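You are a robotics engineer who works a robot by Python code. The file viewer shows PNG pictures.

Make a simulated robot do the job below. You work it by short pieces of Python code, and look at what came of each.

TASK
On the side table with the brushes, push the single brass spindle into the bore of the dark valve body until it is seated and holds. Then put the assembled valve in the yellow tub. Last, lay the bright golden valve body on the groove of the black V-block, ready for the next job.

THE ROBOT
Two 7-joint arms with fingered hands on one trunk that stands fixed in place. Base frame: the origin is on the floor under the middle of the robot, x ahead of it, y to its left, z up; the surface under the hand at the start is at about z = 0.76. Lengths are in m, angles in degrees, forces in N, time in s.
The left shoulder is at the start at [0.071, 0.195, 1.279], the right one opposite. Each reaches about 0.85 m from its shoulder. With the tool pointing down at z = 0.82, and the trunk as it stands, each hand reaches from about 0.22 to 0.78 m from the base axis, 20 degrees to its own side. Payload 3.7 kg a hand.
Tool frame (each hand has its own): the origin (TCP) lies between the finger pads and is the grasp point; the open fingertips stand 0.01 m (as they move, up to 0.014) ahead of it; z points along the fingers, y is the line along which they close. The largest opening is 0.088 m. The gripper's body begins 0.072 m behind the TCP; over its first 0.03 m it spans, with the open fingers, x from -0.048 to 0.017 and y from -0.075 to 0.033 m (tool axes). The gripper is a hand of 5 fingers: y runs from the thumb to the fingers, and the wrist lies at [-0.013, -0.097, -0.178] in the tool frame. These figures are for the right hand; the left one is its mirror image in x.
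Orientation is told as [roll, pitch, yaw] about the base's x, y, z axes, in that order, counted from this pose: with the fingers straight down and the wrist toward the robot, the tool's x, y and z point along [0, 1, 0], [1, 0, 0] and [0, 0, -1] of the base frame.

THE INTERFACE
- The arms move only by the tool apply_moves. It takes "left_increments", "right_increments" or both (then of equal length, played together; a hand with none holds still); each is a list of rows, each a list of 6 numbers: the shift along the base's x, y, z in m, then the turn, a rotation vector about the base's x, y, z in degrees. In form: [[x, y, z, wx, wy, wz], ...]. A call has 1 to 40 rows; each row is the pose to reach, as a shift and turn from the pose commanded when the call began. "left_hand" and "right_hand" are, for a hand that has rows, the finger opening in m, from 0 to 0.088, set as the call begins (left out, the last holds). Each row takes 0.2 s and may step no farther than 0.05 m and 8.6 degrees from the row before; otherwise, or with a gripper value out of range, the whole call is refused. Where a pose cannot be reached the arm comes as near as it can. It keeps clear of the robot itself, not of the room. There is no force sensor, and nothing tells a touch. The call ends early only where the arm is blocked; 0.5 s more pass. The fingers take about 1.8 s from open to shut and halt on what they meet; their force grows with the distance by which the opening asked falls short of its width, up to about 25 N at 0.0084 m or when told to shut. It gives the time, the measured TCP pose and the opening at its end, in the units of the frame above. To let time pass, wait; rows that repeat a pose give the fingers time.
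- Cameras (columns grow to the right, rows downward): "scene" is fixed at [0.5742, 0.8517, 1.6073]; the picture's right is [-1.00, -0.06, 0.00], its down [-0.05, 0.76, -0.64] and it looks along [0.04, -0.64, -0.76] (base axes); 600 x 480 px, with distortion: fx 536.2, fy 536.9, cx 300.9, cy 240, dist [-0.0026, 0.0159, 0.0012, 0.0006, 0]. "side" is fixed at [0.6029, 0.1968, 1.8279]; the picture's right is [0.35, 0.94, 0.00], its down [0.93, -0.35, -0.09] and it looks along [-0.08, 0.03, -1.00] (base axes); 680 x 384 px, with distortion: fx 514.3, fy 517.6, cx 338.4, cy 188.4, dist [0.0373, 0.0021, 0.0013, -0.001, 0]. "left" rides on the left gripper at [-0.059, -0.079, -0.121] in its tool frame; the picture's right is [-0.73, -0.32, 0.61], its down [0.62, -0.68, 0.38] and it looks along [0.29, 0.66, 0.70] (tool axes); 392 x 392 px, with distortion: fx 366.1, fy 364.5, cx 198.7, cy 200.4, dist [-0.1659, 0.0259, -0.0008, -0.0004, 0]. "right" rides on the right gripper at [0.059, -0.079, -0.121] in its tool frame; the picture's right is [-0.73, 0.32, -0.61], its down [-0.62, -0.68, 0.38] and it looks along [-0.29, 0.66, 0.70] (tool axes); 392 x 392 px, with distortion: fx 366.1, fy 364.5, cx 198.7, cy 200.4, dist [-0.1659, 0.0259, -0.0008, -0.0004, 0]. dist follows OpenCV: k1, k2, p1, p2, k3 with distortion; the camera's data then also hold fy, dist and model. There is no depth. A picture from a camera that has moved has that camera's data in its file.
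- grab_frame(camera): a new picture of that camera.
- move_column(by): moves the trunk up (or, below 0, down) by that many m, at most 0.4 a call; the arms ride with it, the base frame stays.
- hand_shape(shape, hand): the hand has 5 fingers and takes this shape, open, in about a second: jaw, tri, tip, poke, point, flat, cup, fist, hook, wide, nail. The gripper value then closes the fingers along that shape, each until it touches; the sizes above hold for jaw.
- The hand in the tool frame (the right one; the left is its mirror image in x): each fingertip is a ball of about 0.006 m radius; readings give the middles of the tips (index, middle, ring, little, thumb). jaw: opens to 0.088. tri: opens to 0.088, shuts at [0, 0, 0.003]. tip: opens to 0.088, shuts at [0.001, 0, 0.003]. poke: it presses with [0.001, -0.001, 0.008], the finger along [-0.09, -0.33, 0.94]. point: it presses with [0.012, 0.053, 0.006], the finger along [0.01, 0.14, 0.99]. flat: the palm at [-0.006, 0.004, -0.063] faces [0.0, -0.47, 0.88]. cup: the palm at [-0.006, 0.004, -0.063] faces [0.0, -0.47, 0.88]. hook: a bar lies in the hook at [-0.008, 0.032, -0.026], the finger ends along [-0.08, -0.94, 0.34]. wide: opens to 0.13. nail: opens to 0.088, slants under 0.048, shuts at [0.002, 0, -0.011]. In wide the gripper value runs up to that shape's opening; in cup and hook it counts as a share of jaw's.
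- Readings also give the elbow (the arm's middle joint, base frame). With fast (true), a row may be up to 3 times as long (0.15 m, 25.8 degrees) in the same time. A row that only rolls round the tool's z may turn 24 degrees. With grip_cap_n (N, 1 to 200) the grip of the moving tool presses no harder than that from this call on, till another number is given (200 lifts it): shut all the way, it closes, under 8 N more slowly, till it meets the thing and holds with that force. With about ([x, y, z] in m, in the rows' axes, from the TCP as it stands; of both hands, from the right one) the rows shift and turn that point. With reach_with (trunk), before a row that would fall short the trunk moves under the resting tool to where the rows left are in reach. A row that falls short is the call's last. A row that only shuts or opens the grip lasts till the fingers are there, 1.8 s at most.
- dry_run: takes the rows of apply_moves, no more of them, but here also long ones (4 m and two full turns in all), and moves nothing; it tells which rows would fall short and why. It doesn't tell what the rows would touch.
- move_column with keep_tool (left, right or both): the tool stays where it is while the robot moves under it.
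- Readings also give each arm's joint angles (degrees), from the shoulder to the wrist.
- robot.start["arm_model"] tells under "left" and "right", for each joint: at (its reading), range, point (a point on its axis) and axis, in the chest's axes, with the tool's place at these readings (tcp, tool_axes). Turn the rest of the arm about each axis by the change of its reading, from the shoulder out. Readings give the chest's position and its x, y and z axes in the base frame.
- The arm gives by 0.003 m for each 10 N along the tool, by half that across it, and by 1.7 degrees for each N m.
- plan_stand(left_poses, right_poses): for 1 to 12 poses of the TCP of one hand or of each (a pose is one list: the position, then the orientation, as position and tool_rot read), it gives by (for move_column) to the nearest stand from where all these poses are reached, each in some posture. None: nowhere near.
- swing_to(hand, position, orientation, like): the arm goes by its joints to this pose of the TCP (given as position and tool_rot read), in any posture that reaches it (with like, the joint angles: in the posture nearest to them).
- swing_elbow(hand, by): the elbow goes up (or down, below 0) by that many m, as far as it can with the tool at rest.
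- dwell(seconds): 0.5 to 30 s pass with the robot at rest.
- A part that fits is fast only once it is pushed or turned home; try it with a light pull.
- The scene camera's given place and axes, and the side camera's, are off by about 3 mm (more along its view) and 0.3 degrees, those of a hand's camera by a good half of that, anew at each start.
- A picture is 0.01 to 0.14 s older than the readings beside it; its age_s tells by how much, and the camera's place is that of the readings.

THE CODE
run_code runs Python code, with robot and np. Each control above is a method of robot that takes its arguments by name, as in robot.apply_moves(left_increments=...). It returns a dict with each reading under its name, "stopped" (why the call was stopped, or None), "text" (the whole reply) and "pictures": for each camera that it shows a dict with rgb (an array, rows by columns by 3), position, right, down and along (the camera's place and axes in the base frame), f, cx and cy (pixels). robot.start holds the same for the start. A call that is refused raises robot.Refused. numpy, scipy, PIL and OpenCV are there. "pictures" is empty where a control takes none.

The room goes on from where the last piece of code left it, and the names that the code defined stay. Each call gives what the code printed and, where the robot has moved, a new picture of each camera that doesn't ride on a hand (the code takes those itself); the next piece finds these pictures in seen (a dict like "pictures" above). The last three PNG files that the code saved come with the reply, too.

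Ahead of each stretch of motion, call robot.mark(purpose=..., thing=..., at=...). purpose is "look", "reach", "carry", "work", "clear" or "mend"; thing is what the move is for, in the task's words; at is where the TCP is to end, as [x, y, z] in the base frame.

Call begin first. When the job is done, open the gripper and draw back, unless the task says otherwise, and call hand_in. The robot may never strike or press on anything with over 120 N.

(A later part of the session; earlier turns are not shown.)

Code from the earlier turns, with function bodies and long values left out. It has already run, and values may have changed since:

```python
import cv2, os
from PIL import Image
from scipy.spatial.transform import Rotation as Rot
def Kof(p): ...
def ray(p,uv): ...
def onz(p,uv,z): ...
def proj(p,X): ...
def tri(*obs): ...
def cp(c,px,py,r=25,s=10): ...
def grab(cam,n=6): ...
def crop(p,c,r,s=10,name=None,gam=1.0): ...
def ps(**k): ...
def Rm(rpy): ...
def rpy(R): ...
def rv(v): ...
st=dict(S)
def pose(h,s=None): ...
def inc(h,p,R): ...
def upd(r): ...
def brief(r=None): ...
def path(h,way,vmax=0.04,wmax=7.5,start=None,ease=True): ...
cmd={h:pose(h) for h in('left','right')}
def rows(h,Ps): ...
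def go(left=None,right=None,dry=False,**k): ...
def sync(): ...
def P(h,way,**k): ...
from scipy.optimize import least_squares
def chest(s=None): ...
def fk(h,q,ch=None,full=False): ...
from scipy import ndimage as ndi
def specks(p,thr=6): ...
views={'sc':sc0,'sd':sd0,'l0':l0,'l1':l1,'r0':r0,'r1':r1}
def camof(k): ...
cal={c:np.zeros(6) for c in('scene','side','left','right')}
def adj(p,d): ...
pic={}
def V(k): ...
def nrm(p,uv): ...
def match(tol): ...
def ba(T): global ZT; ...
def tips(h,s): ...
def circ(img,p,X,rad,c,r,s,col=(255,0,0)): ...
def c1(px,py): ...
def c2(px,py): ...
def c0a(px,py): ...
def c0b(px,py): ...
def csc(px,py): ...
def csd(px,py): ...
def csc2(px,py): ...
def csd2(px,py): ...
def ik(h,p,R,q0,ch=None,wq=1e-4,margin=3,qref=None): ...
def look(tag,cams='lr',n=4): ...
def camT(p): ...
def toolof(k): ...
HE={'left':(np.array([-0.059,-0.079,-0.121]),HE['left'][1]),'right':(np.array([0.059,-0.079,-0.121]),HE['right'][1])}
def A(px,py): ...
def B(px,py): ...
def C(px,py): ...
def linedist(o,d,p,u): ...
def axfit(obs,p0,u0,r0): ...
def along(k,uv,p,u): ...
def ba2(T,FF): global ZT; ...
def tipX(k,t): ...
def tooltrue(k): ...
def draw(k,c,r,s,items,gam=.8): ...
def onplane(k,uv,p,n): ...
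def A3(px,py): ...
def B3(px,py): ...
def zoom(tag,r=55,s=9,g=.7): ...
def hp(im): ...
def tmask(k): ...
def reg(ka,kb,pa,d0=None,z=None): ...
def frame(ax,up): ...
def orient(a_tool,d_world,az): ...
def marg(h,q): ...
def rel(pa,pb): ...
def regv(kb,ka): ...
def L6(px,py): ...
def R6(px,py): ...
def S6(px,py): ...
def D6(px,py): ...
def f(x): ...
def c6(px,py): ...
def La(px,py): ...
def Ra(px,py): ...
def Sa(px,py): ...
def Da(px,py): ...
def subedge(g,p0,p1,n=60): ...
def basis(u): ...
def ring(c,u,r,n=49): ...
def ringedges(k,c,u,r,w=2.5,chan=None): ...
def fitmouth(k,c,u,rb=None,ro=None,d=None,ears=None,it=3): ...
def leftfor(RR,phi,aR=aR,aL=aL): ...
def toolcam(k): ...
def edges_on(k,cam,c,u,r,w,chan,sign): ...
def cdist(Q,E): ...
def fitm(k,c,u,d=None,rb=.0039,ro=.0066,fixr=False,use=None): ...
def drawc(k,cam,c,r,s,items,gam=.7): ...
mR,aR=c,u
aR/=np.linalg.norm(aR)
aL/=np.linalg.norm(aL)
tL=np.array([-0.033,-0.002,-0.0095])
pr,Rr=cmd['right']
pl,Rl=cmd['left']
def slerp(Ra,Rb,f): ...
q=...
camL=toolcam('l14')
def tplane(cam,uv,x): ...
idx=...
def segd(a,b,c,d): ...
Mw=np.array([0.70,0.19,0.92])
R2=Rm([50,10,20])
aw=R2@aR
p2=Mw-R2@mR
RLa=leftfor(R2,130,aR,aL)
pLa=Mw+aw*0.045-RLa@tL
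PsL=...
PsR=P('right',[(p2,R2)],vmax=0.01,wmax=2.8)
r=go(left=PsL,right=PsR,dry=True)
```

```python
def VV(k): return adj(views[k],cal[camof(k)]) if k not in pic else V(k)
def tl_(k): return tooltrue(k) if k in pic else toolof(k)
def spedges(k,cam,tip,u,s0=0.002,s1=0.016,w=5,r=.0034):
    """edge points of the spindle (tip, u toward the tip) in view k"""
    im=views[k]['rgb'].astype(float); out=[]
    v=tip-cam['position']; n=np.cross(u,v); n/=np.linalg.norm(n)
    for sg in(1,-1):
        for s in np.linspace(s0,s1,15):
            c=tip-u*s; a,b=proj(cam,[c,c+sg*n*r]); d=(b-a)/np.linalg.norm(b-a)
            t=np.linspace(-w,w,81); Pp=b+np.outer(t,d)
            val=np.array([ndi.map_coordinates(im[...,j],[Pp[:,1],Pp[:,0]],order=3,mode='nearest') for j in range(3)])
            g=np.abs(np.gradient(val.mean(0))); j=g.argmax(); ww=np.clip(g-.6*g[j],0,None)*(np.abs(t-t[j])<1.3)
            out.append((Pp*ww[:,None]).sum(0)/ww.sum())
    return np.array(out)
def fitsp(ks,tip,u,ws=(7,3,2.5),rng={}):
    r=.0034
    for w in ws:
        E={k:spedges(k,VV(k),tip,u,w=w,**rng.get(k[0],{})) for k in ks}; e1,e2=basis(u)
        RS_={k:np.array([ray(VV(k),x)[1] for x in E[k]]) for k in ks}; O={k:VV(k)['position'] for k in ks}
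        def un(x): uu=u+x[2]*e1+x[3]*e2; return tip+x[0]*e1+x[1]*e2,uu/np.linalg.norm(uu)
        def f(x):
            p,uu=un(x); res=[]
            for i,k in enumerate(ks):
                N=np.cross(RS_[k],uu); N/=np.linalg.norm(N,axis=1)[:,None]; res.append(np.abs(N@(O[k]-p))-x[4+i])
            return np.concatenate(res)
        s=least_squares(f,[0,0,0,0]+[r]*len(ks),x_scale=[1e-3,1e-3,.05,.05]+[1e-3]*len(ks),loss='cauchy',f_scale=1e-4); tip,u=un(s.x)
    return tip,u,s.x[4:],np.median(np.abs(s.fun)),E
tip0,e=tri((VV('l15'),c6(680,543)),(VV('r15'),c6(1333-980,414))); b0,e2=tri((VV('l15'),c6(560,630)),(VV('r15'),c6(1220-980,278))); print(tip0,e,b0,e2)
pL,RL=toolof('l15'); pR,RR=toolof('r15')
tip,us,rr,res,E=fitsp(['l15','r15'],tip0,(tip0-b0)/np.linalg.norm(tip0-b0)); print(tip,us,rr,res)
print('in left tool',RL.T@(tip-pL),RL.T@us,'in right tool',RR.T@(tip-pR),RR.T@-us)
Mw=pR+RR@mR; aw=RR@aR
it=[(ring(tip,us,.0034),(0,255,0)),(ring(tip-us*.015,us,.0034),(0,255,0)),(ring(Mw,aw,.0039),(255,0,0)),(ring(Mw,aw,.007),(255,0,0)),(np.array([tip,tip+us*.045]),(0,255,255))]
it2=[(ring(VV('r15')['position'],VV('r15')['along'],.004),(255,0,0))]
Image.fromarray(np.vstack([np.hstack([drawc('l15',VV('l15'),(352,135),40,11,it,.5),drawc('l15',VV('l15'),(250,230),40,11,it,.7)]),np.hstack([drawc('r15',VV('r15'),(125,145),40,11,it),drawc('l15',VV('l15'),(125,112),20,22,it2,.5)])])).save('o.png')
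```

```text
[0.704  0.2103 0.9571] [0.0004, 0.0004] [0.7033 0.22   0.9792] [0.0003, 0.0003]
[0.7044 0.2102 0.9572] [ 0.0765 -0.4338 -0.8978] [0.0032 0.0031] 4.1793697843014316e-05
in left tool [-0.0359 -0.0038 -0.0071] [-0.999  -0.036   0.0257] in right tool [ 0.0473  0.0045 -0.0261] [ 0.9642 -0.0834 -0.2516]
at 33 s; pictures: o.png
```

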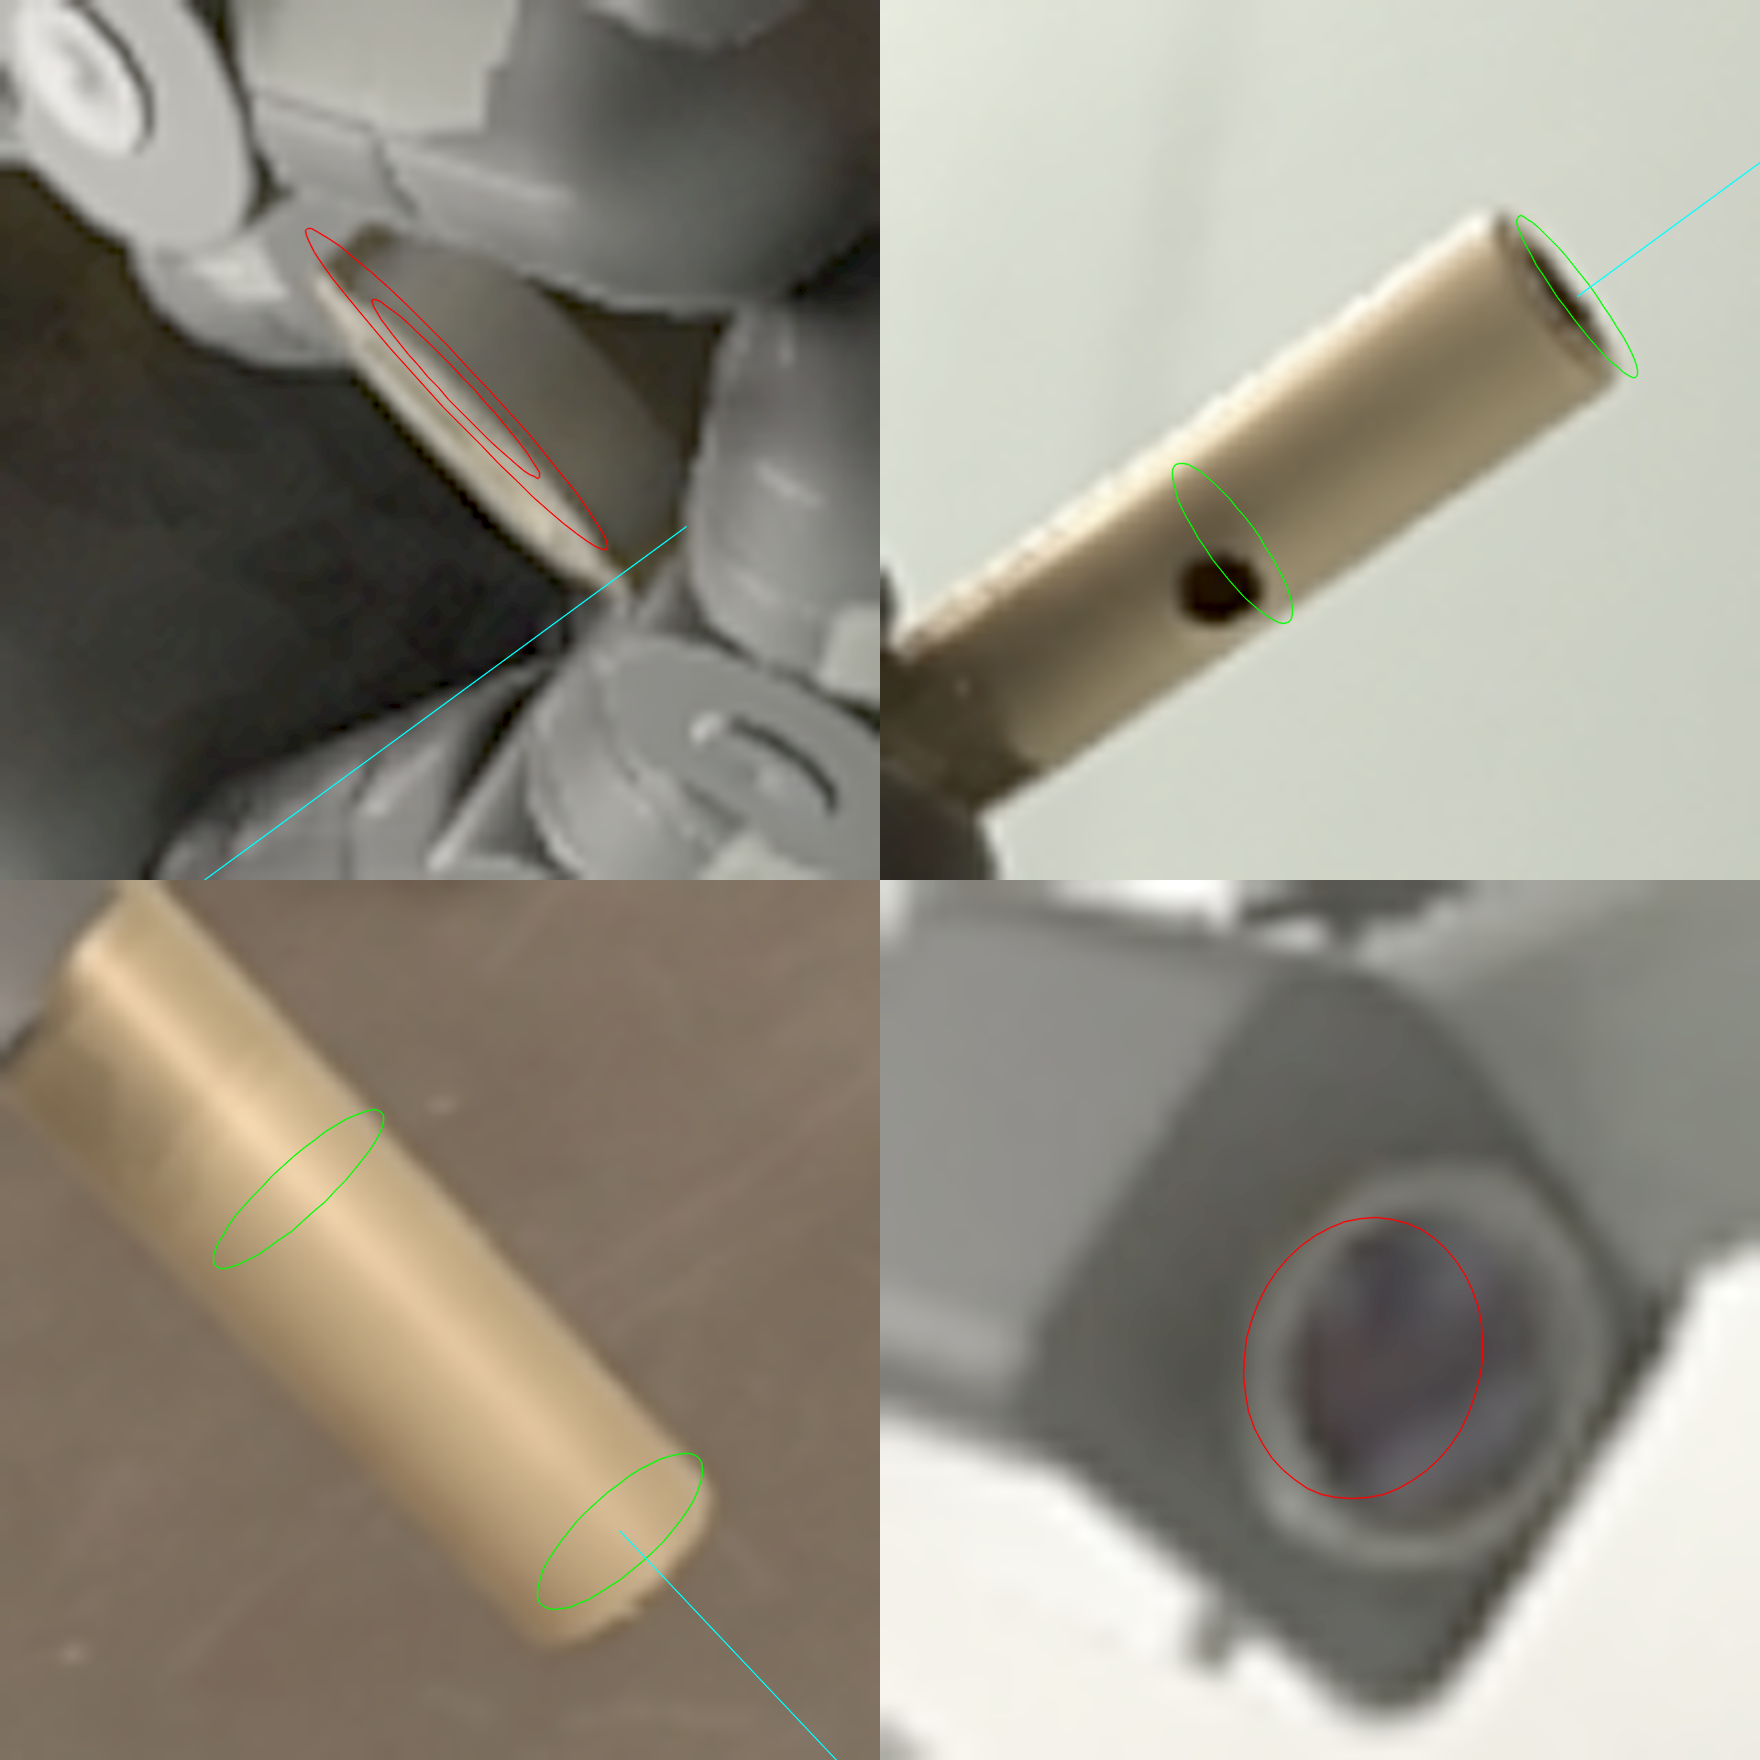

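```python
def mouth_from(tag,uvl,uvr,aw):
    ol,dl=ray(VV('l'+tag),uvl); n=np.cross(dl,aw); o,d=ray(VV('r'+tag),uvr); return o+d*((ol-o)@n)/(d@n)
def borec(k,c0=(204,251)):
    g=views[k]['rgb'].astype(float)[...,0]; x0,y0=int(c0[0])-16,int(c0[1])-14
    sub=cv2.resize(g[y0:y0+28,x0:x0+32],None,fx=8,fy=8,interpolation=cv2.INTER_CUBIC)
    lo=sub[104:120,120:136].mean(); hi=np.percentile(sub,85); lb,_=ndi.label(sub<(lo+hi)/2); m=lb==lb[112,128]
    cs,_=cv2.findContours(m.astype(np.uint8),cv2.RETR_EXTERNAL,cv2.CHAIN_APPROX_NONE); (cx,cy),(a,b),an=cv2.fitEllipse(cs[0])
    return np.array([x0+(cx+.5)/8-.5,y0+(cy+.5)/8-.5]),a/8,b/8,an
for k in('r10','r14','r15'): print(k,borec(k),proj(toolcam(k),mR))
uvr=borec('r15')[0]; uvl=cp((352,135),467,437,40,11)
Mw=mouth_from('15',uvl,uvr,aw); print(Mw,RR.T@(Mw-pR))
def correct(tip,us,Mw,aw,gap,pL,RL,rot=True):
    ax=np.cross(us,-aw); dR=Rot.from_rotvec(ax/np.linalg.norm(ax)*np.arcsin(np.linalg.norm(ax))).as_matrix() if rot else np.eye(3)
    pn=Mw+aw*gap-dR@(tip-pL); pc,Rc=cmd['left']; return pc+(pn-pL),dR@Rc
tipc=tip+us*0.001
pn,Rn=correct(tipc,us,Mw,aw,0.010,pL,RL); print(pn,rpy(Rn))
robot.mark(purpose='work',thing='brass spindle into the bore of the dark valve body',at=[float(x) for x in pn])
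PsL=P('left',[(pn+aw*0.012,Rn),(pn,Rn)],vmax=0.008)
go(left=PsL+[PsL[-1]]); brief()
look('16',n=4)
```

```text
r10 (array([205.2605, 250.624 ]), 11.671497344970703, 21.878799438476562, 53.214927673339844) [[204.0199 250.8065]]
r14 (array([204.0286, 250.7669]), 11.334206581115723, 22.188451766967773, 51.71321105957031) [[204.0199 250.8065]]
r15 (array([204.0325, 251.0671]), 11.051121711730957, 23.125751495361328, 53.23204803466797) [[204.0199 250.8065]]
[0.701  0.1895 0.919 ] [ 0.0054  0.001  -0.0145]
[0.708  0.2056 0.963 ] [  96.5201  -27.9113 -110.19  ]
left [0.7089, 0.2054, 0.9615] [96.5, -27.8, -109.9] w 0.0026 q [52.8, 63.5, -28.4, 112.6, 22.0, 27.7, -26.4] elb [0.2964, 0.4878, 0.9206]
right [0.6963, 0.1953, 0.9063] [49.7, 10.2, 19.8] w 0.0061 q [122.0, 14.6, -90.5, 87.7, -98.6, 36.1, -103.3] elb [0.5556, -0.2503, 1.0383]
t 34.9 stopped None chest [0.2107, -0.0001, 1.0811]
at 35 s; pictures: scene, side, h.png
```

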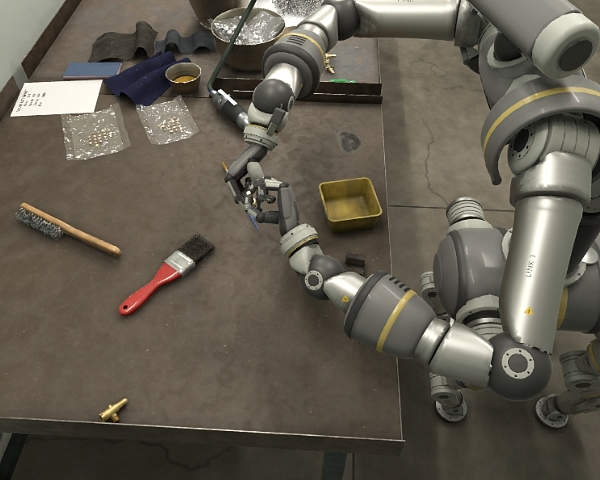

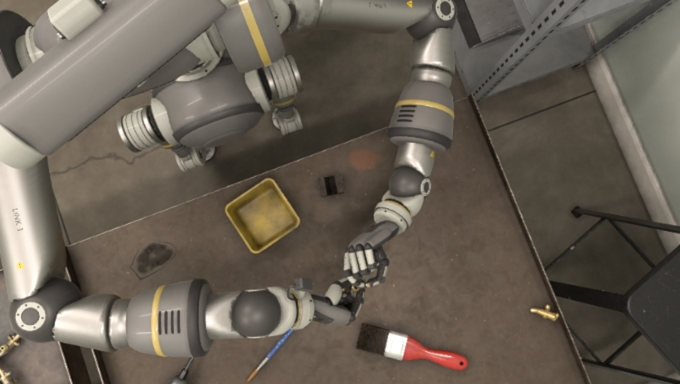

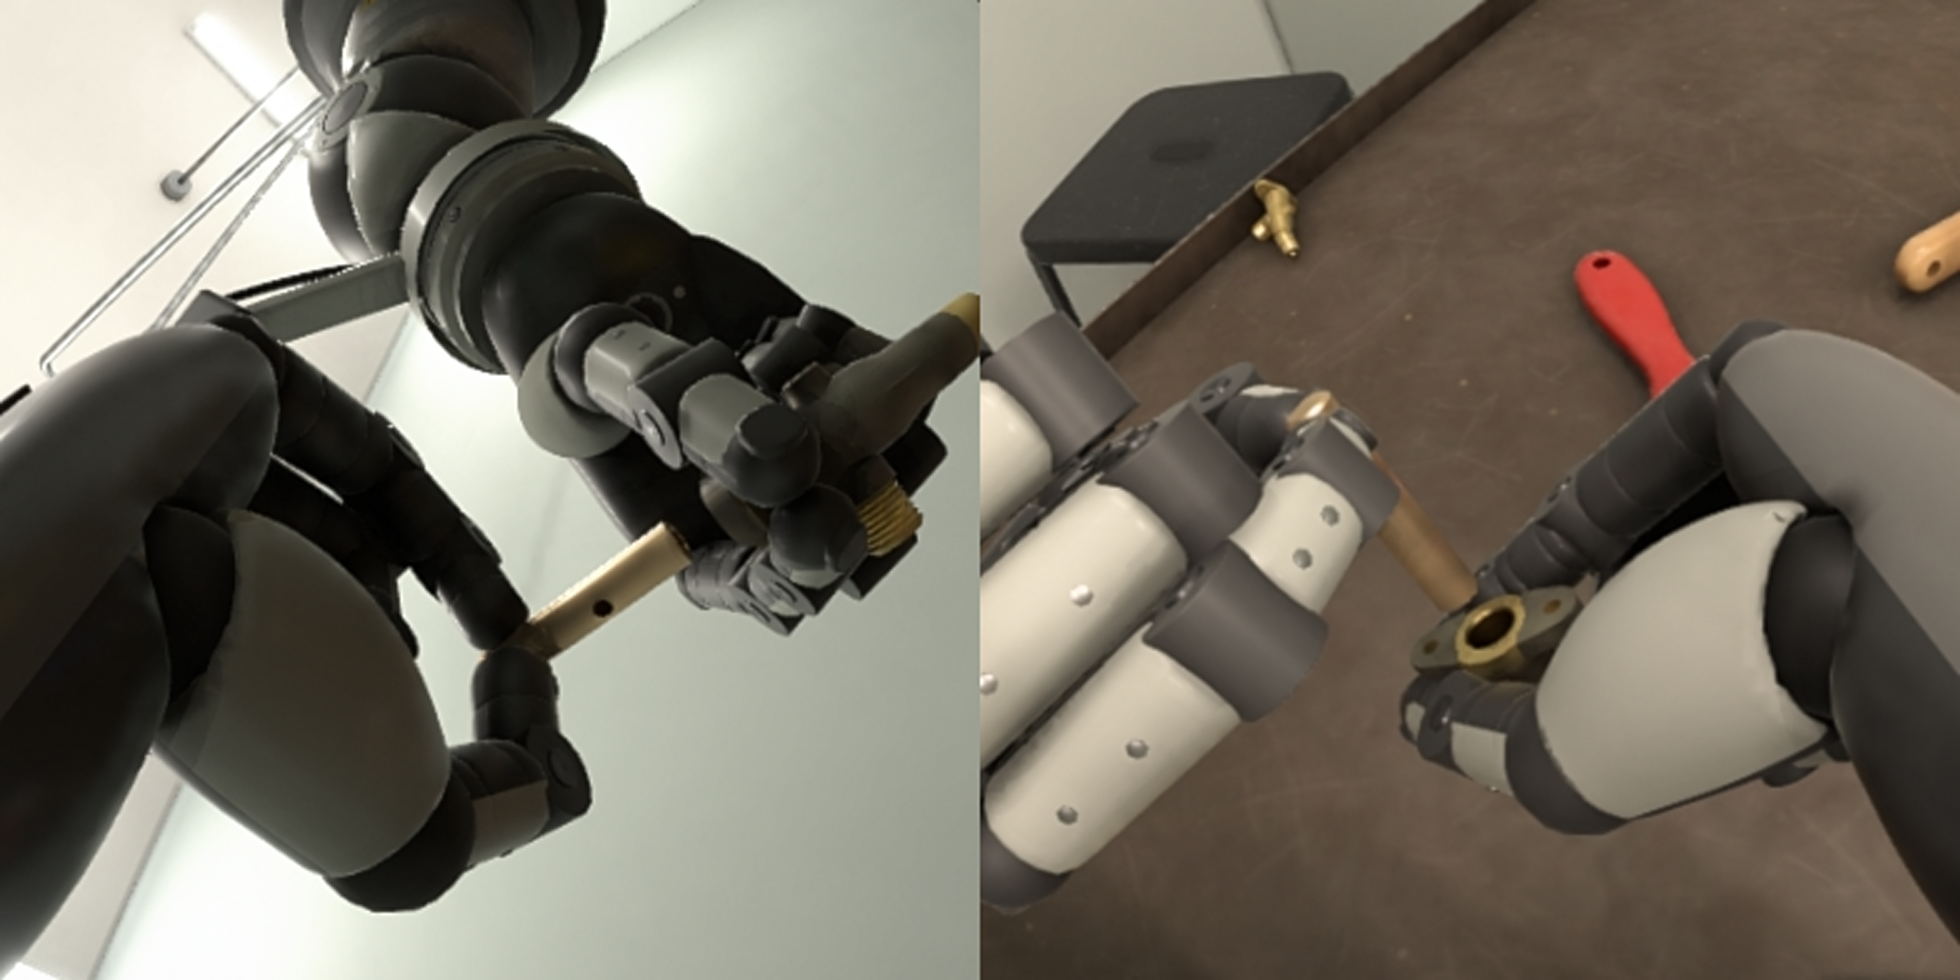

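```python
tLs=RL.T@(tip+us*0.0002-pL); uLs=RL.T@us; mRs=RR.T@(Mw-pR)
def meas(tag,rng={'r':dict(s0=.003,s1=.016)}):
    pL,RL=toolof('l'+tag); pR,RR=toolof('r'+tag)
    tip,us,rr,res,E=fitsp(['l'+tag,'r'+tag],pL+RL@tLs,RL@uLs,ws=(4,2.5,2),rng=rng)
    print('spindle L',RL.T@(tip-pL),RL.T@us,'R',RR.T@(tip-pR),RR.T@-us,rr,res)
    return pL,RL,pR,RR,tip,us,E
pL,RL,pR,RR,tip,us,E=meas('16'); Mw=pR+RR@mRs; aw=RR@aR
def show(tag,tip,us,Mw,aw,cl=(280,212),cr=(195,240),r=32,s=15,name='o.png',E=None):
    g=(tip-Mw)@aw; t2=tip+us*g
    it=[(ring(tip,us,.0033),(0,255,0)),(ring(t2,us,.0033),(0,255,255)),(ring(Mw,aw,.0039),(255,0,0)),(ring(Mw,aw,.007),(255,0,0))]
    a=[drawc('l'+tag,VV('l'+tag),cl,r,s,it,.45),drawc('r'+tag,VV('r'+tag),cr,r,s,it,.7)]
    b=[crop(views['l'+tag],cl,r,s,None,.45),crop(views['r'+tag],cr,r,s,None,.7)]
    Image.fromarray(np.vstack([np.hstack(a),np.hstack(b)])).save(name)
    print('gap',g,'lateral (right tool)',RR.T@(t2-Mw)*1000,'angle',np.degrees(np.arccos(-us@aw)))
show('16',tip,us,Mw,aw); print(borec('r16'))
```

```text
spindle L [-0.0361 -0.0037 -0.0069] [-0.999  -0.0424  0.0137] R [ 0.0151  0.0009 -0.0173] [ 0.9593  0.0118 -0.2822] [0.0031 0.0031] 6.088144035916389e-05
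gap 0.010107689770357572 lateral (right tool) [ 0.0114 -0.2906  0.0271] angle 0.6927451416123476
(array([203.8509, 251.0545]), 11.505173683166504, 23.35072898864746, 53.8024787902832)
at 35 s; pictures: o.png
```

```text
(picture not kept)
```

```python
it=[(ring(Mw-aw*s,aw,r),(255,0,0)) for s,r in((0,.007),(.004,.007),(.022,.0066),(.029,.0056),(.036,.0045))]+[(np.array([tip+us*s for s in np.linspace(0,.055,20)]),(0,255,255))]
Image.fromarray(np.hstack([drawc('l16',VV('l16'),(325,170),65,7,it,.4),crop(views['l16'],(325,170),65,7,None,.4)])).save('o.png')
```

```text
at 35 s; pictures: o.png
```

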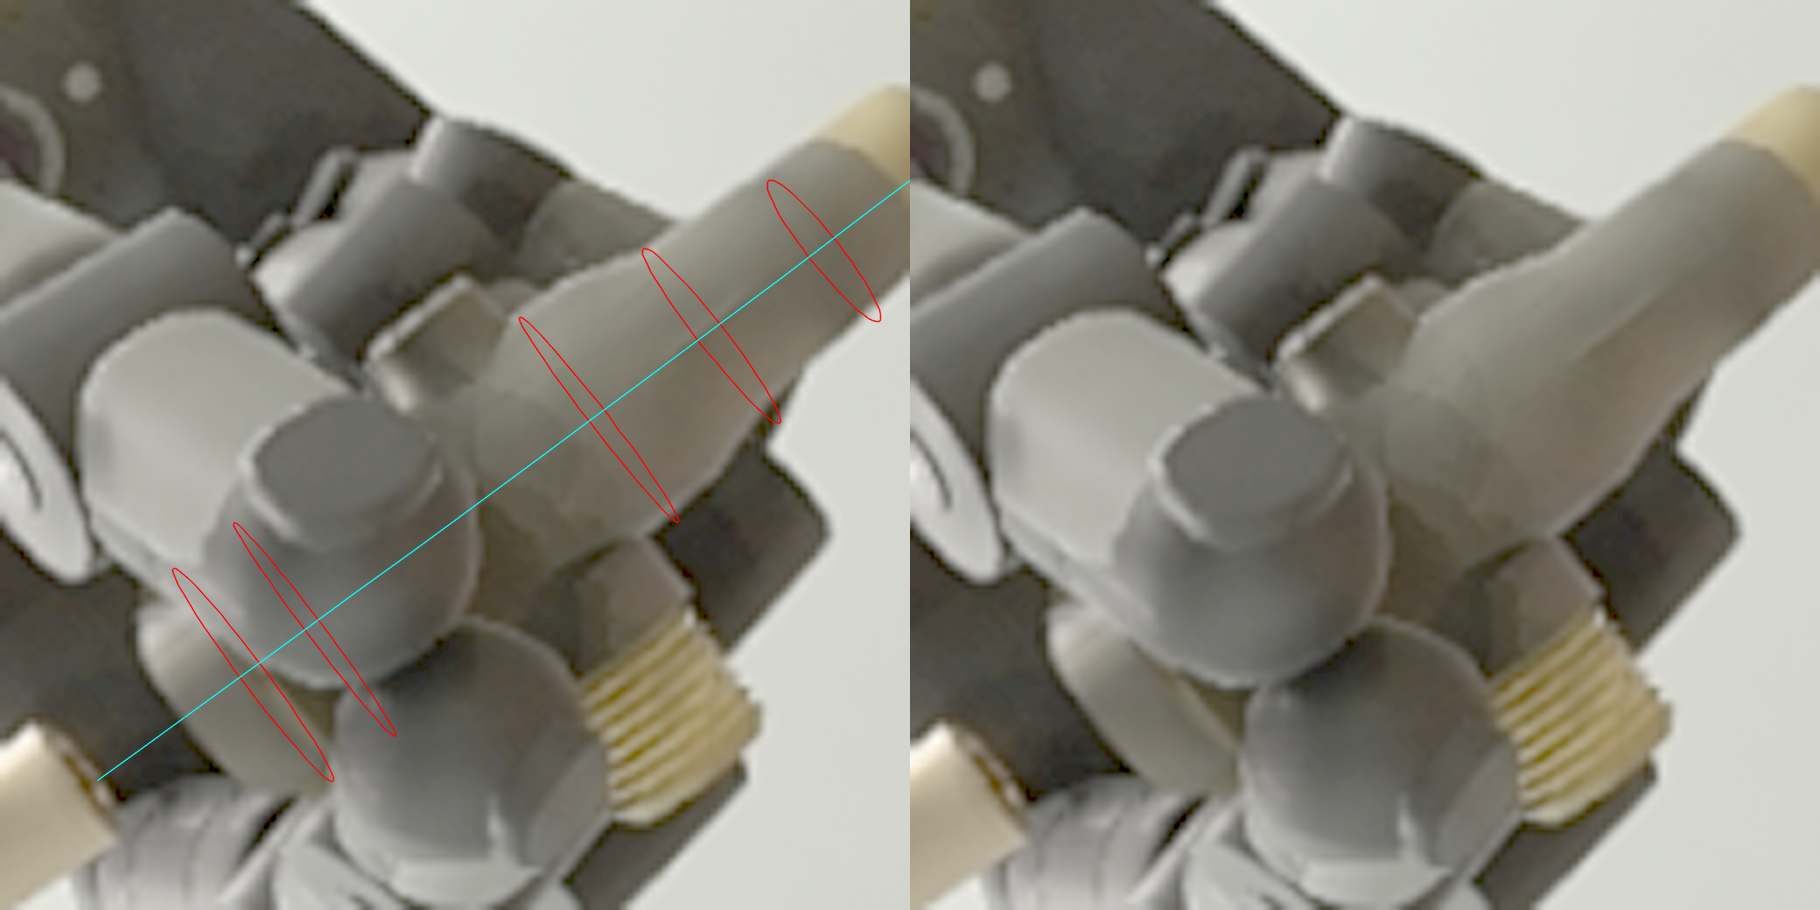

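```python
cl=VV('l16'); nlat=np.cross(Mw-cl['position'],aw); nlat/=np.linalg.norm(nlat)
if nlat@cl['down']<0: nlat=-nlat
cr=VV('r16'); nr=np.cross(Mw-cr['position'],aw); nr/=np.linalg.norm(nr)
dlat=np.linalg.solve(np.array([nlat,nr,aw]),[0.0005,0,0]); print(dlat)
pc,Rc=cmd['left']
go(left=[(pc+dlat-aw*s,Rc) for s in(0.0035,0.0068,0.0068)]); brief()
look('17',n=4)
pL,RL,pR,RR,tip,us,E=meas('17',{'r':dict(s0=.003,s1=.014)}); Mw=pR+RR@mRs; aw=RR@aR
show('17',tip,us,Mw,aw,cl=(272,216))
```

```text
[ 0.0002  0.0005 -0.0002]
left [0.7085, 0.2035, 0.9555] [96.5, -27.8, -109.9] w 0.0026 q [52.7, 62.8, -28.8, 112.2, 21.6, 27.9, -26.8] elb [0.297, 0.4866, 0.9169]
right [0.6963, 0.1953, 0.9061] [49.7, 10.2, 19.8] w 0.0061 q [122.0, 14.6, -90.5, 87.7, -98.6, 36.1, -103.3] elb [0.5556, -0.2503, 1.0383]
t 35.6 stopped None chest [0.2108, -0.0001, 1.0811]
spindle L [-0.0361 -0.0039 -0.0073] [-0.9989 -0.0426  0.0196] R [ 0.0097  0.0012 -0.0149] [ 0.9601  0.0085 -0.2794] [0.0031 0.0037] 3.8037670552708075e-05
gap 0.004295159918829485 lateral (right tool) [0.2247 0.1603 0.8042] angle 0.526499478587636
at 36 s; pictures: scene, side, h.png, o.png
```

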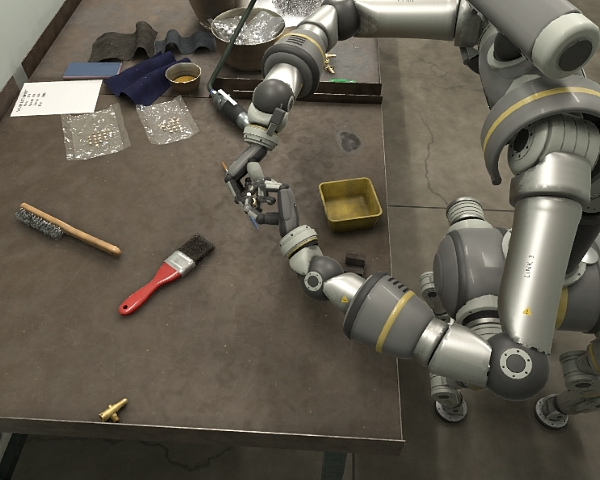

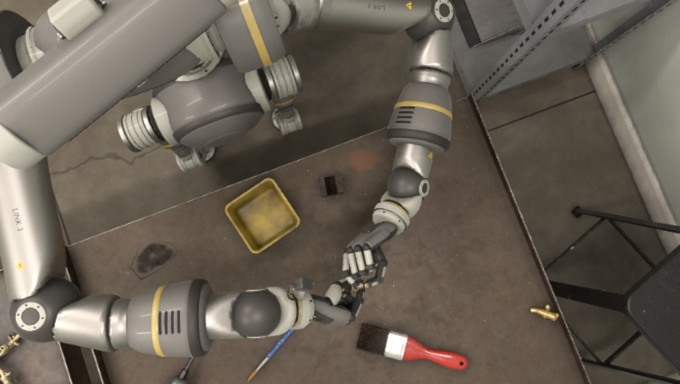

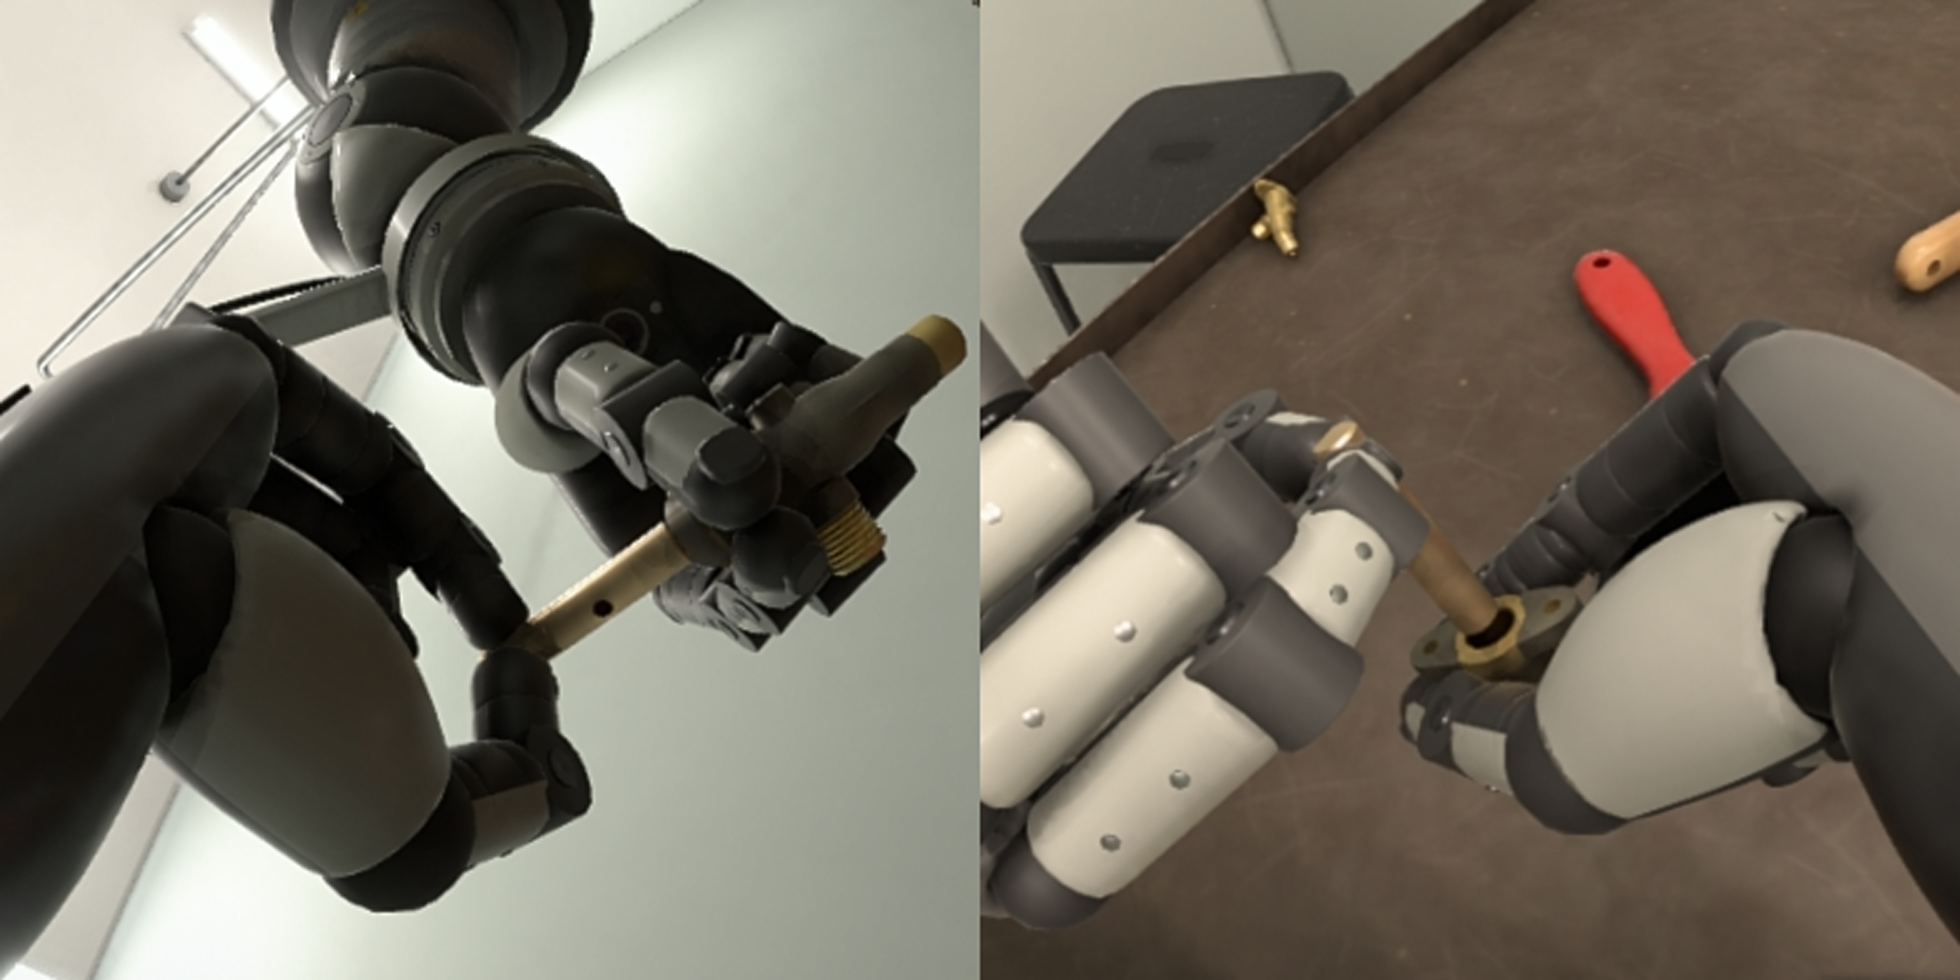

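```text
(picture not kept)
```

```python
pc,Rc=cmd['left']
dl2=np.linalg.solve(np.array([nlat,nr,aw]),[0.0002,0,0])
go(left=[(pc+dl2-aw*s,Rc) for s in(0.0015,0.003,0.005,0.0075,0.010,0.013,0.0155)]); brief(); print(st['left_fingertips'],st['right_fingertips'])
look('18',n=4)
Image.fromarray(np.hstack([crop(views['l18'],(255,225),60,8,None,.45),crop(views['r18'],(190,235),60,8,None,.7)])).save('o.png')
```

```text
left [0.7074, 0.1954, 0.9407] [96.5, -27.8, -109.9] w 0.0025 q [52.0, 60.9, -29.7, 111.5, 20.5, 28.1, -28.0] elb [0.2954, 0.4781, 0.9109]
right [0.6963, 0.1953, 0.9061] [49.7, 10.2, 19.8] w 0.0049 q [122.0, 14.6, -90.5, 87.7, -98.6, 36.1, -103.3] elb [0.5556, -0.2503, 1.0383]
t 37.5 stopped None chest [0.2107, -0.0001, 1.0811]
[[-0.0031, 0.0046, -0.0106], [0.007, -0.0014, -0.0482], [0.0206, -0.0057, -0.0538], [0.0306, -0.0049, -0.0573], [-0.0015, -0.0086, -0.0118]] [[0.0007, 0.0042, 0.0035], [-0.008, -0.0025, -0.0458], [-0.021, -0.0048, -0.0513], [-0.0318, -0.0054, -0.0559], [0.0002, -0.0074, -0.0001]]
at 37 s; pictures: scene, side, h.png, o.png
```

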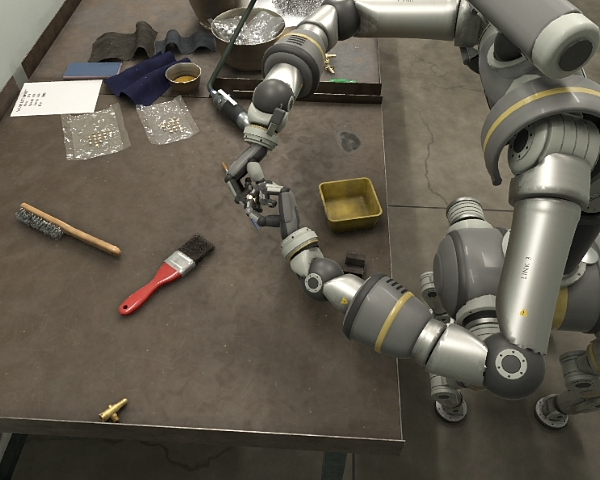

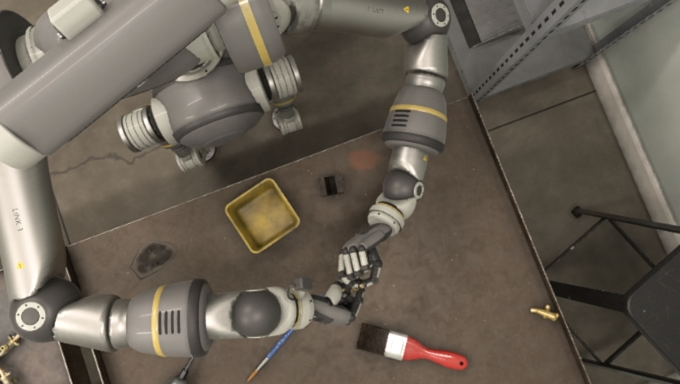

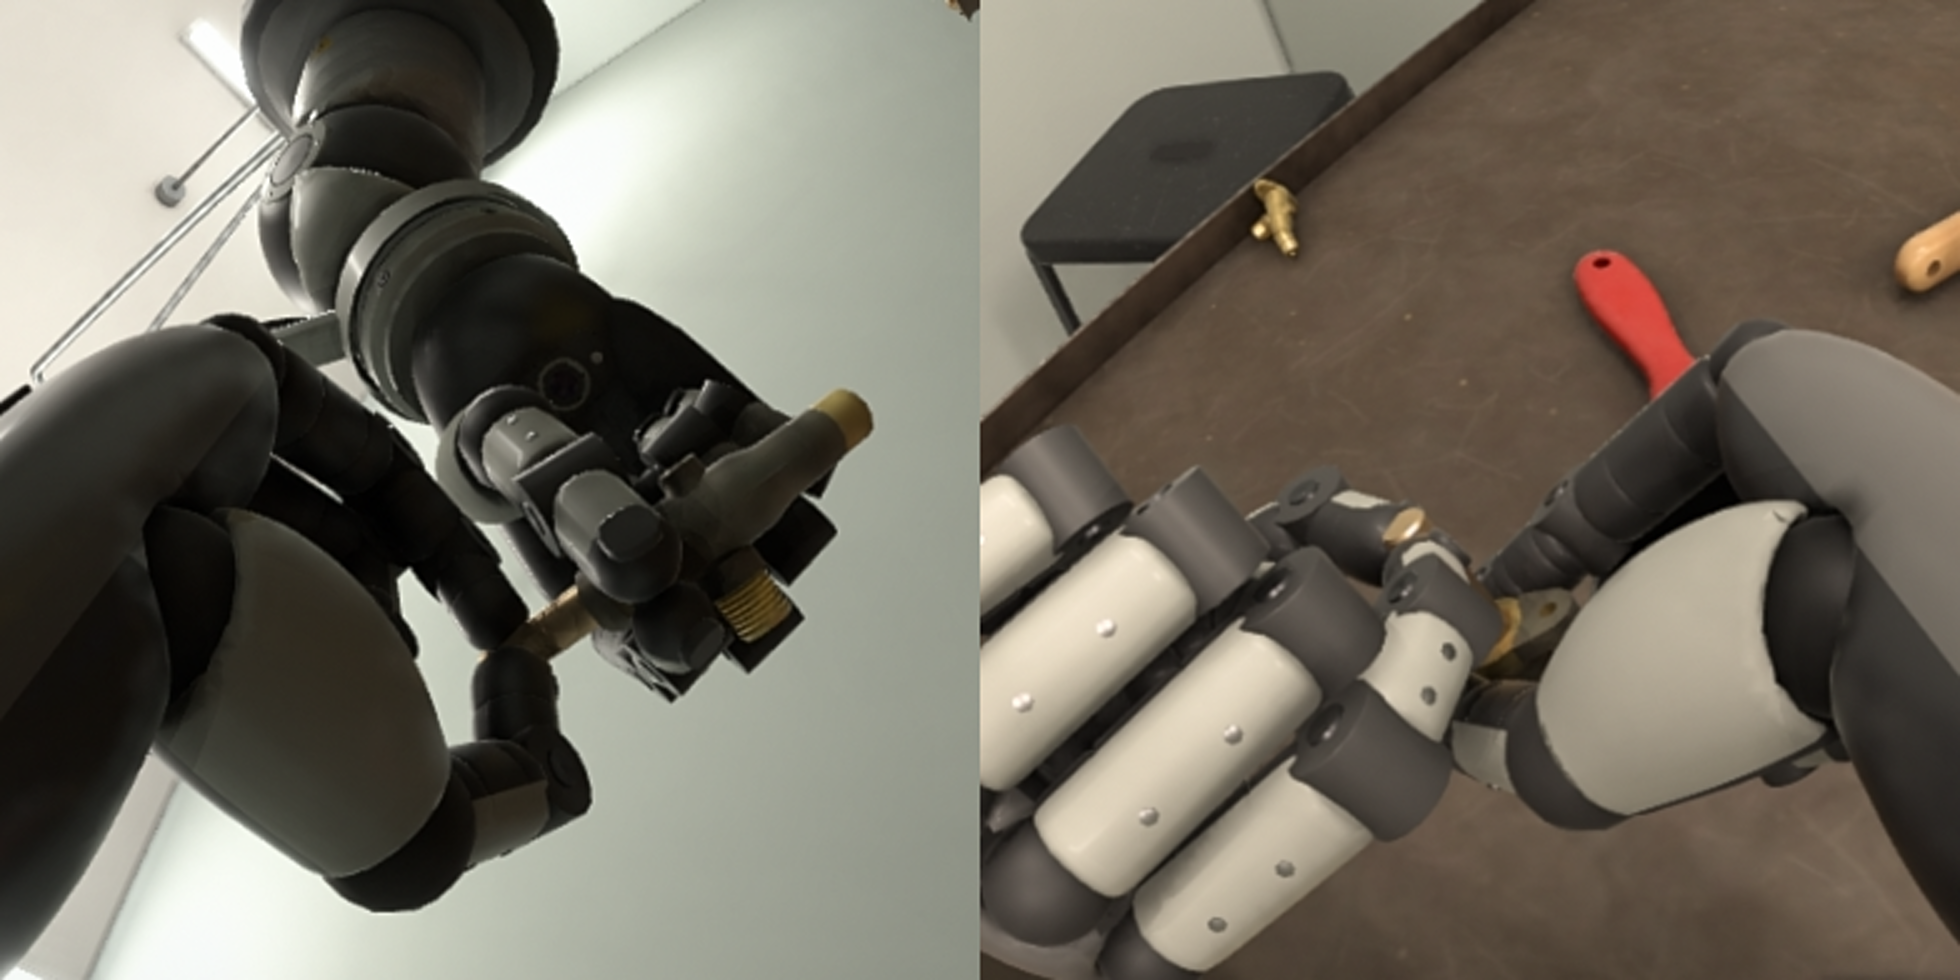

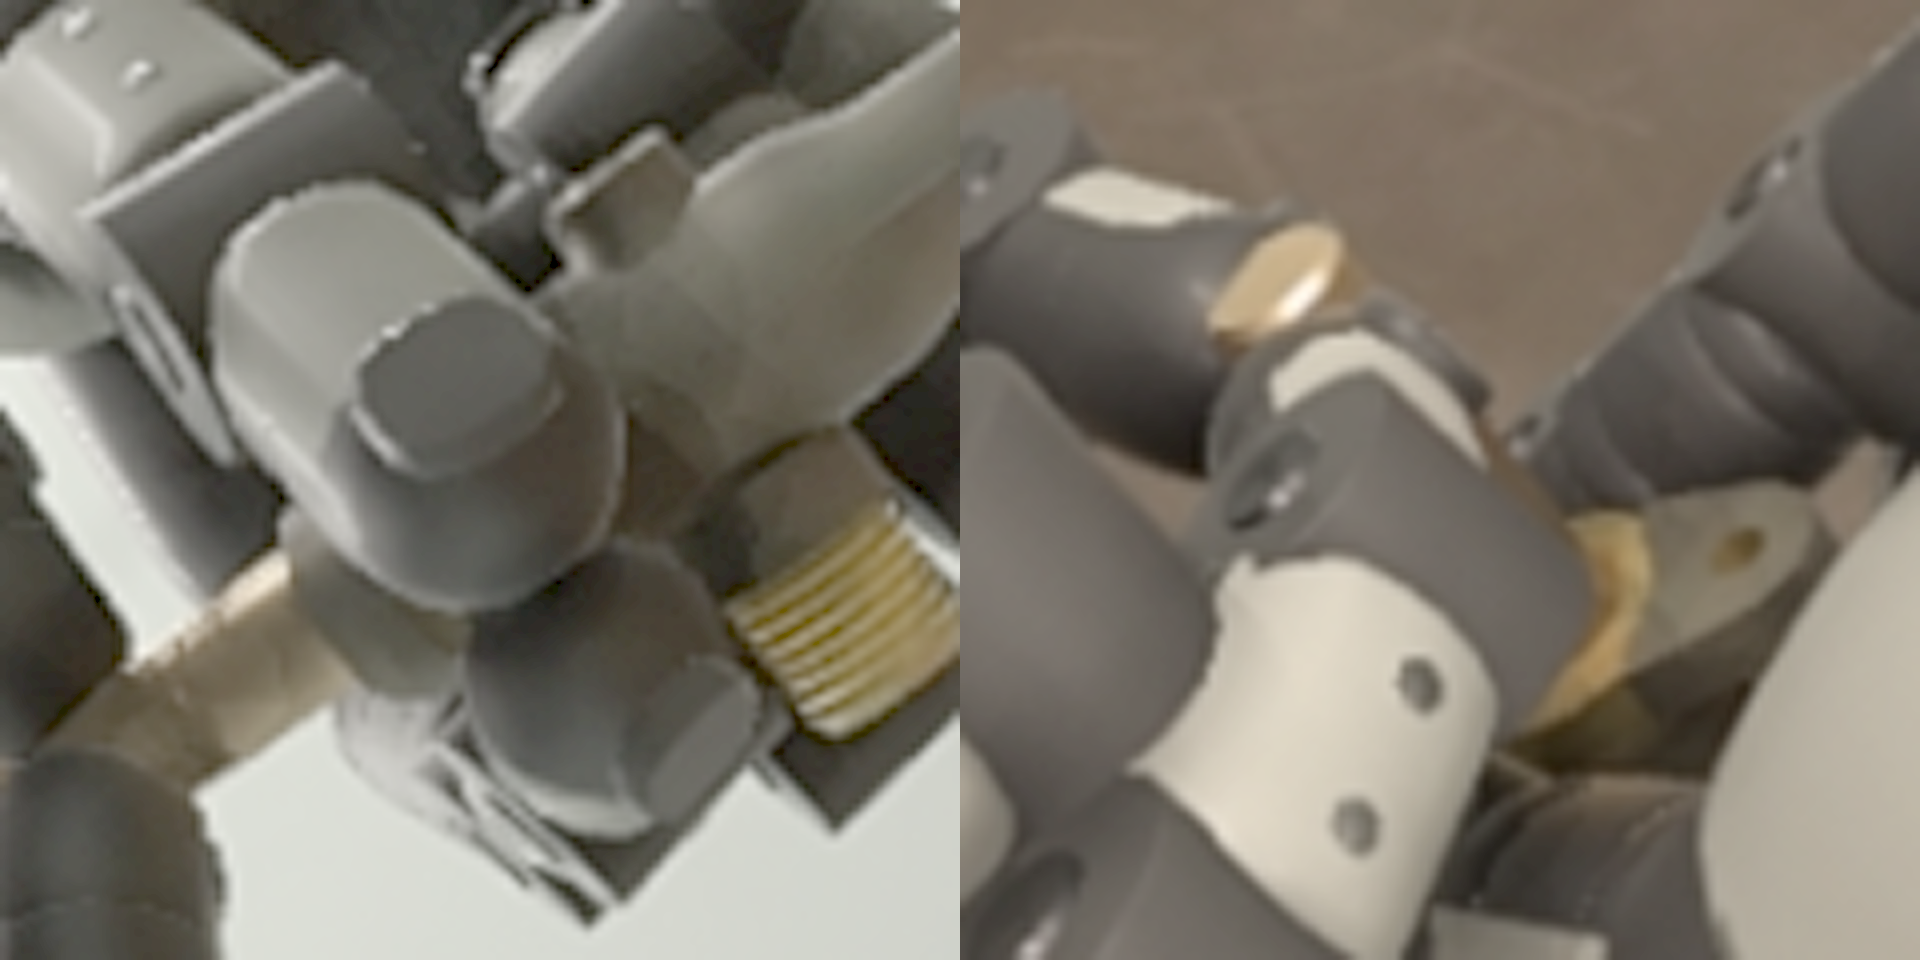

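```python
pc,Rc=cmd['left']
robot.mark(purpose='clear',thing='brass spindle',at=[float(x) for x in pc+aw*0.04])
go(left=[(pc+aw*s,Rc) for s in(0,0,0,0.004,0.012,0.024,0.036)],left_hand=0.018); brief(); print(st['left_fingertips'],st['right_fingertips'])
look('19',n=4)
Image.fromarray(np.hstack([crop(views['l19'],(300,185),60,8,None,.45),crop(views['r19'],(190,235),60,8,None,.7)])).save('o.png')
```

```text
left [0.708, 0.2124, 0.9724] [96.4, -27.8, -109.9] w 0.0189 q [53.9, 66.0, -28.7, 113.2, 24.8, 28.1, -26.8] elb [0.2943, 0.493, 0.9312]
right [0.6963, 0.1953, 0.9064] [49.7, 10.1, 19.8] w 0.004 q [122.1, 14.7, -90.4, 87.8, -98.6, 36.2, -103.2] elb [0.5554, -0.2504, 1.0399]
t 40.1 stopped None chest [0.2121, -0.0003, 1.081]
[[-0.0016, 0.0153, -0.0113], [0.0064, -0.0021, -0.0395], [0.0214, -0.0058, -0.0473], [0.0293, -0.0066, -0.0524], [-0.0023, -0.0161, -0.0121]] [[0.0024, 0.0032, 0.0024], [-0.007, -0.0021, -0.0479], [-0.0215, -0.0036, -0.0537], [-0.0314, -0.004, -0.0584], [0.0, -0.0062, 0.0016]]
at 40 s; pictures: scene, side, h.png, o.png
```

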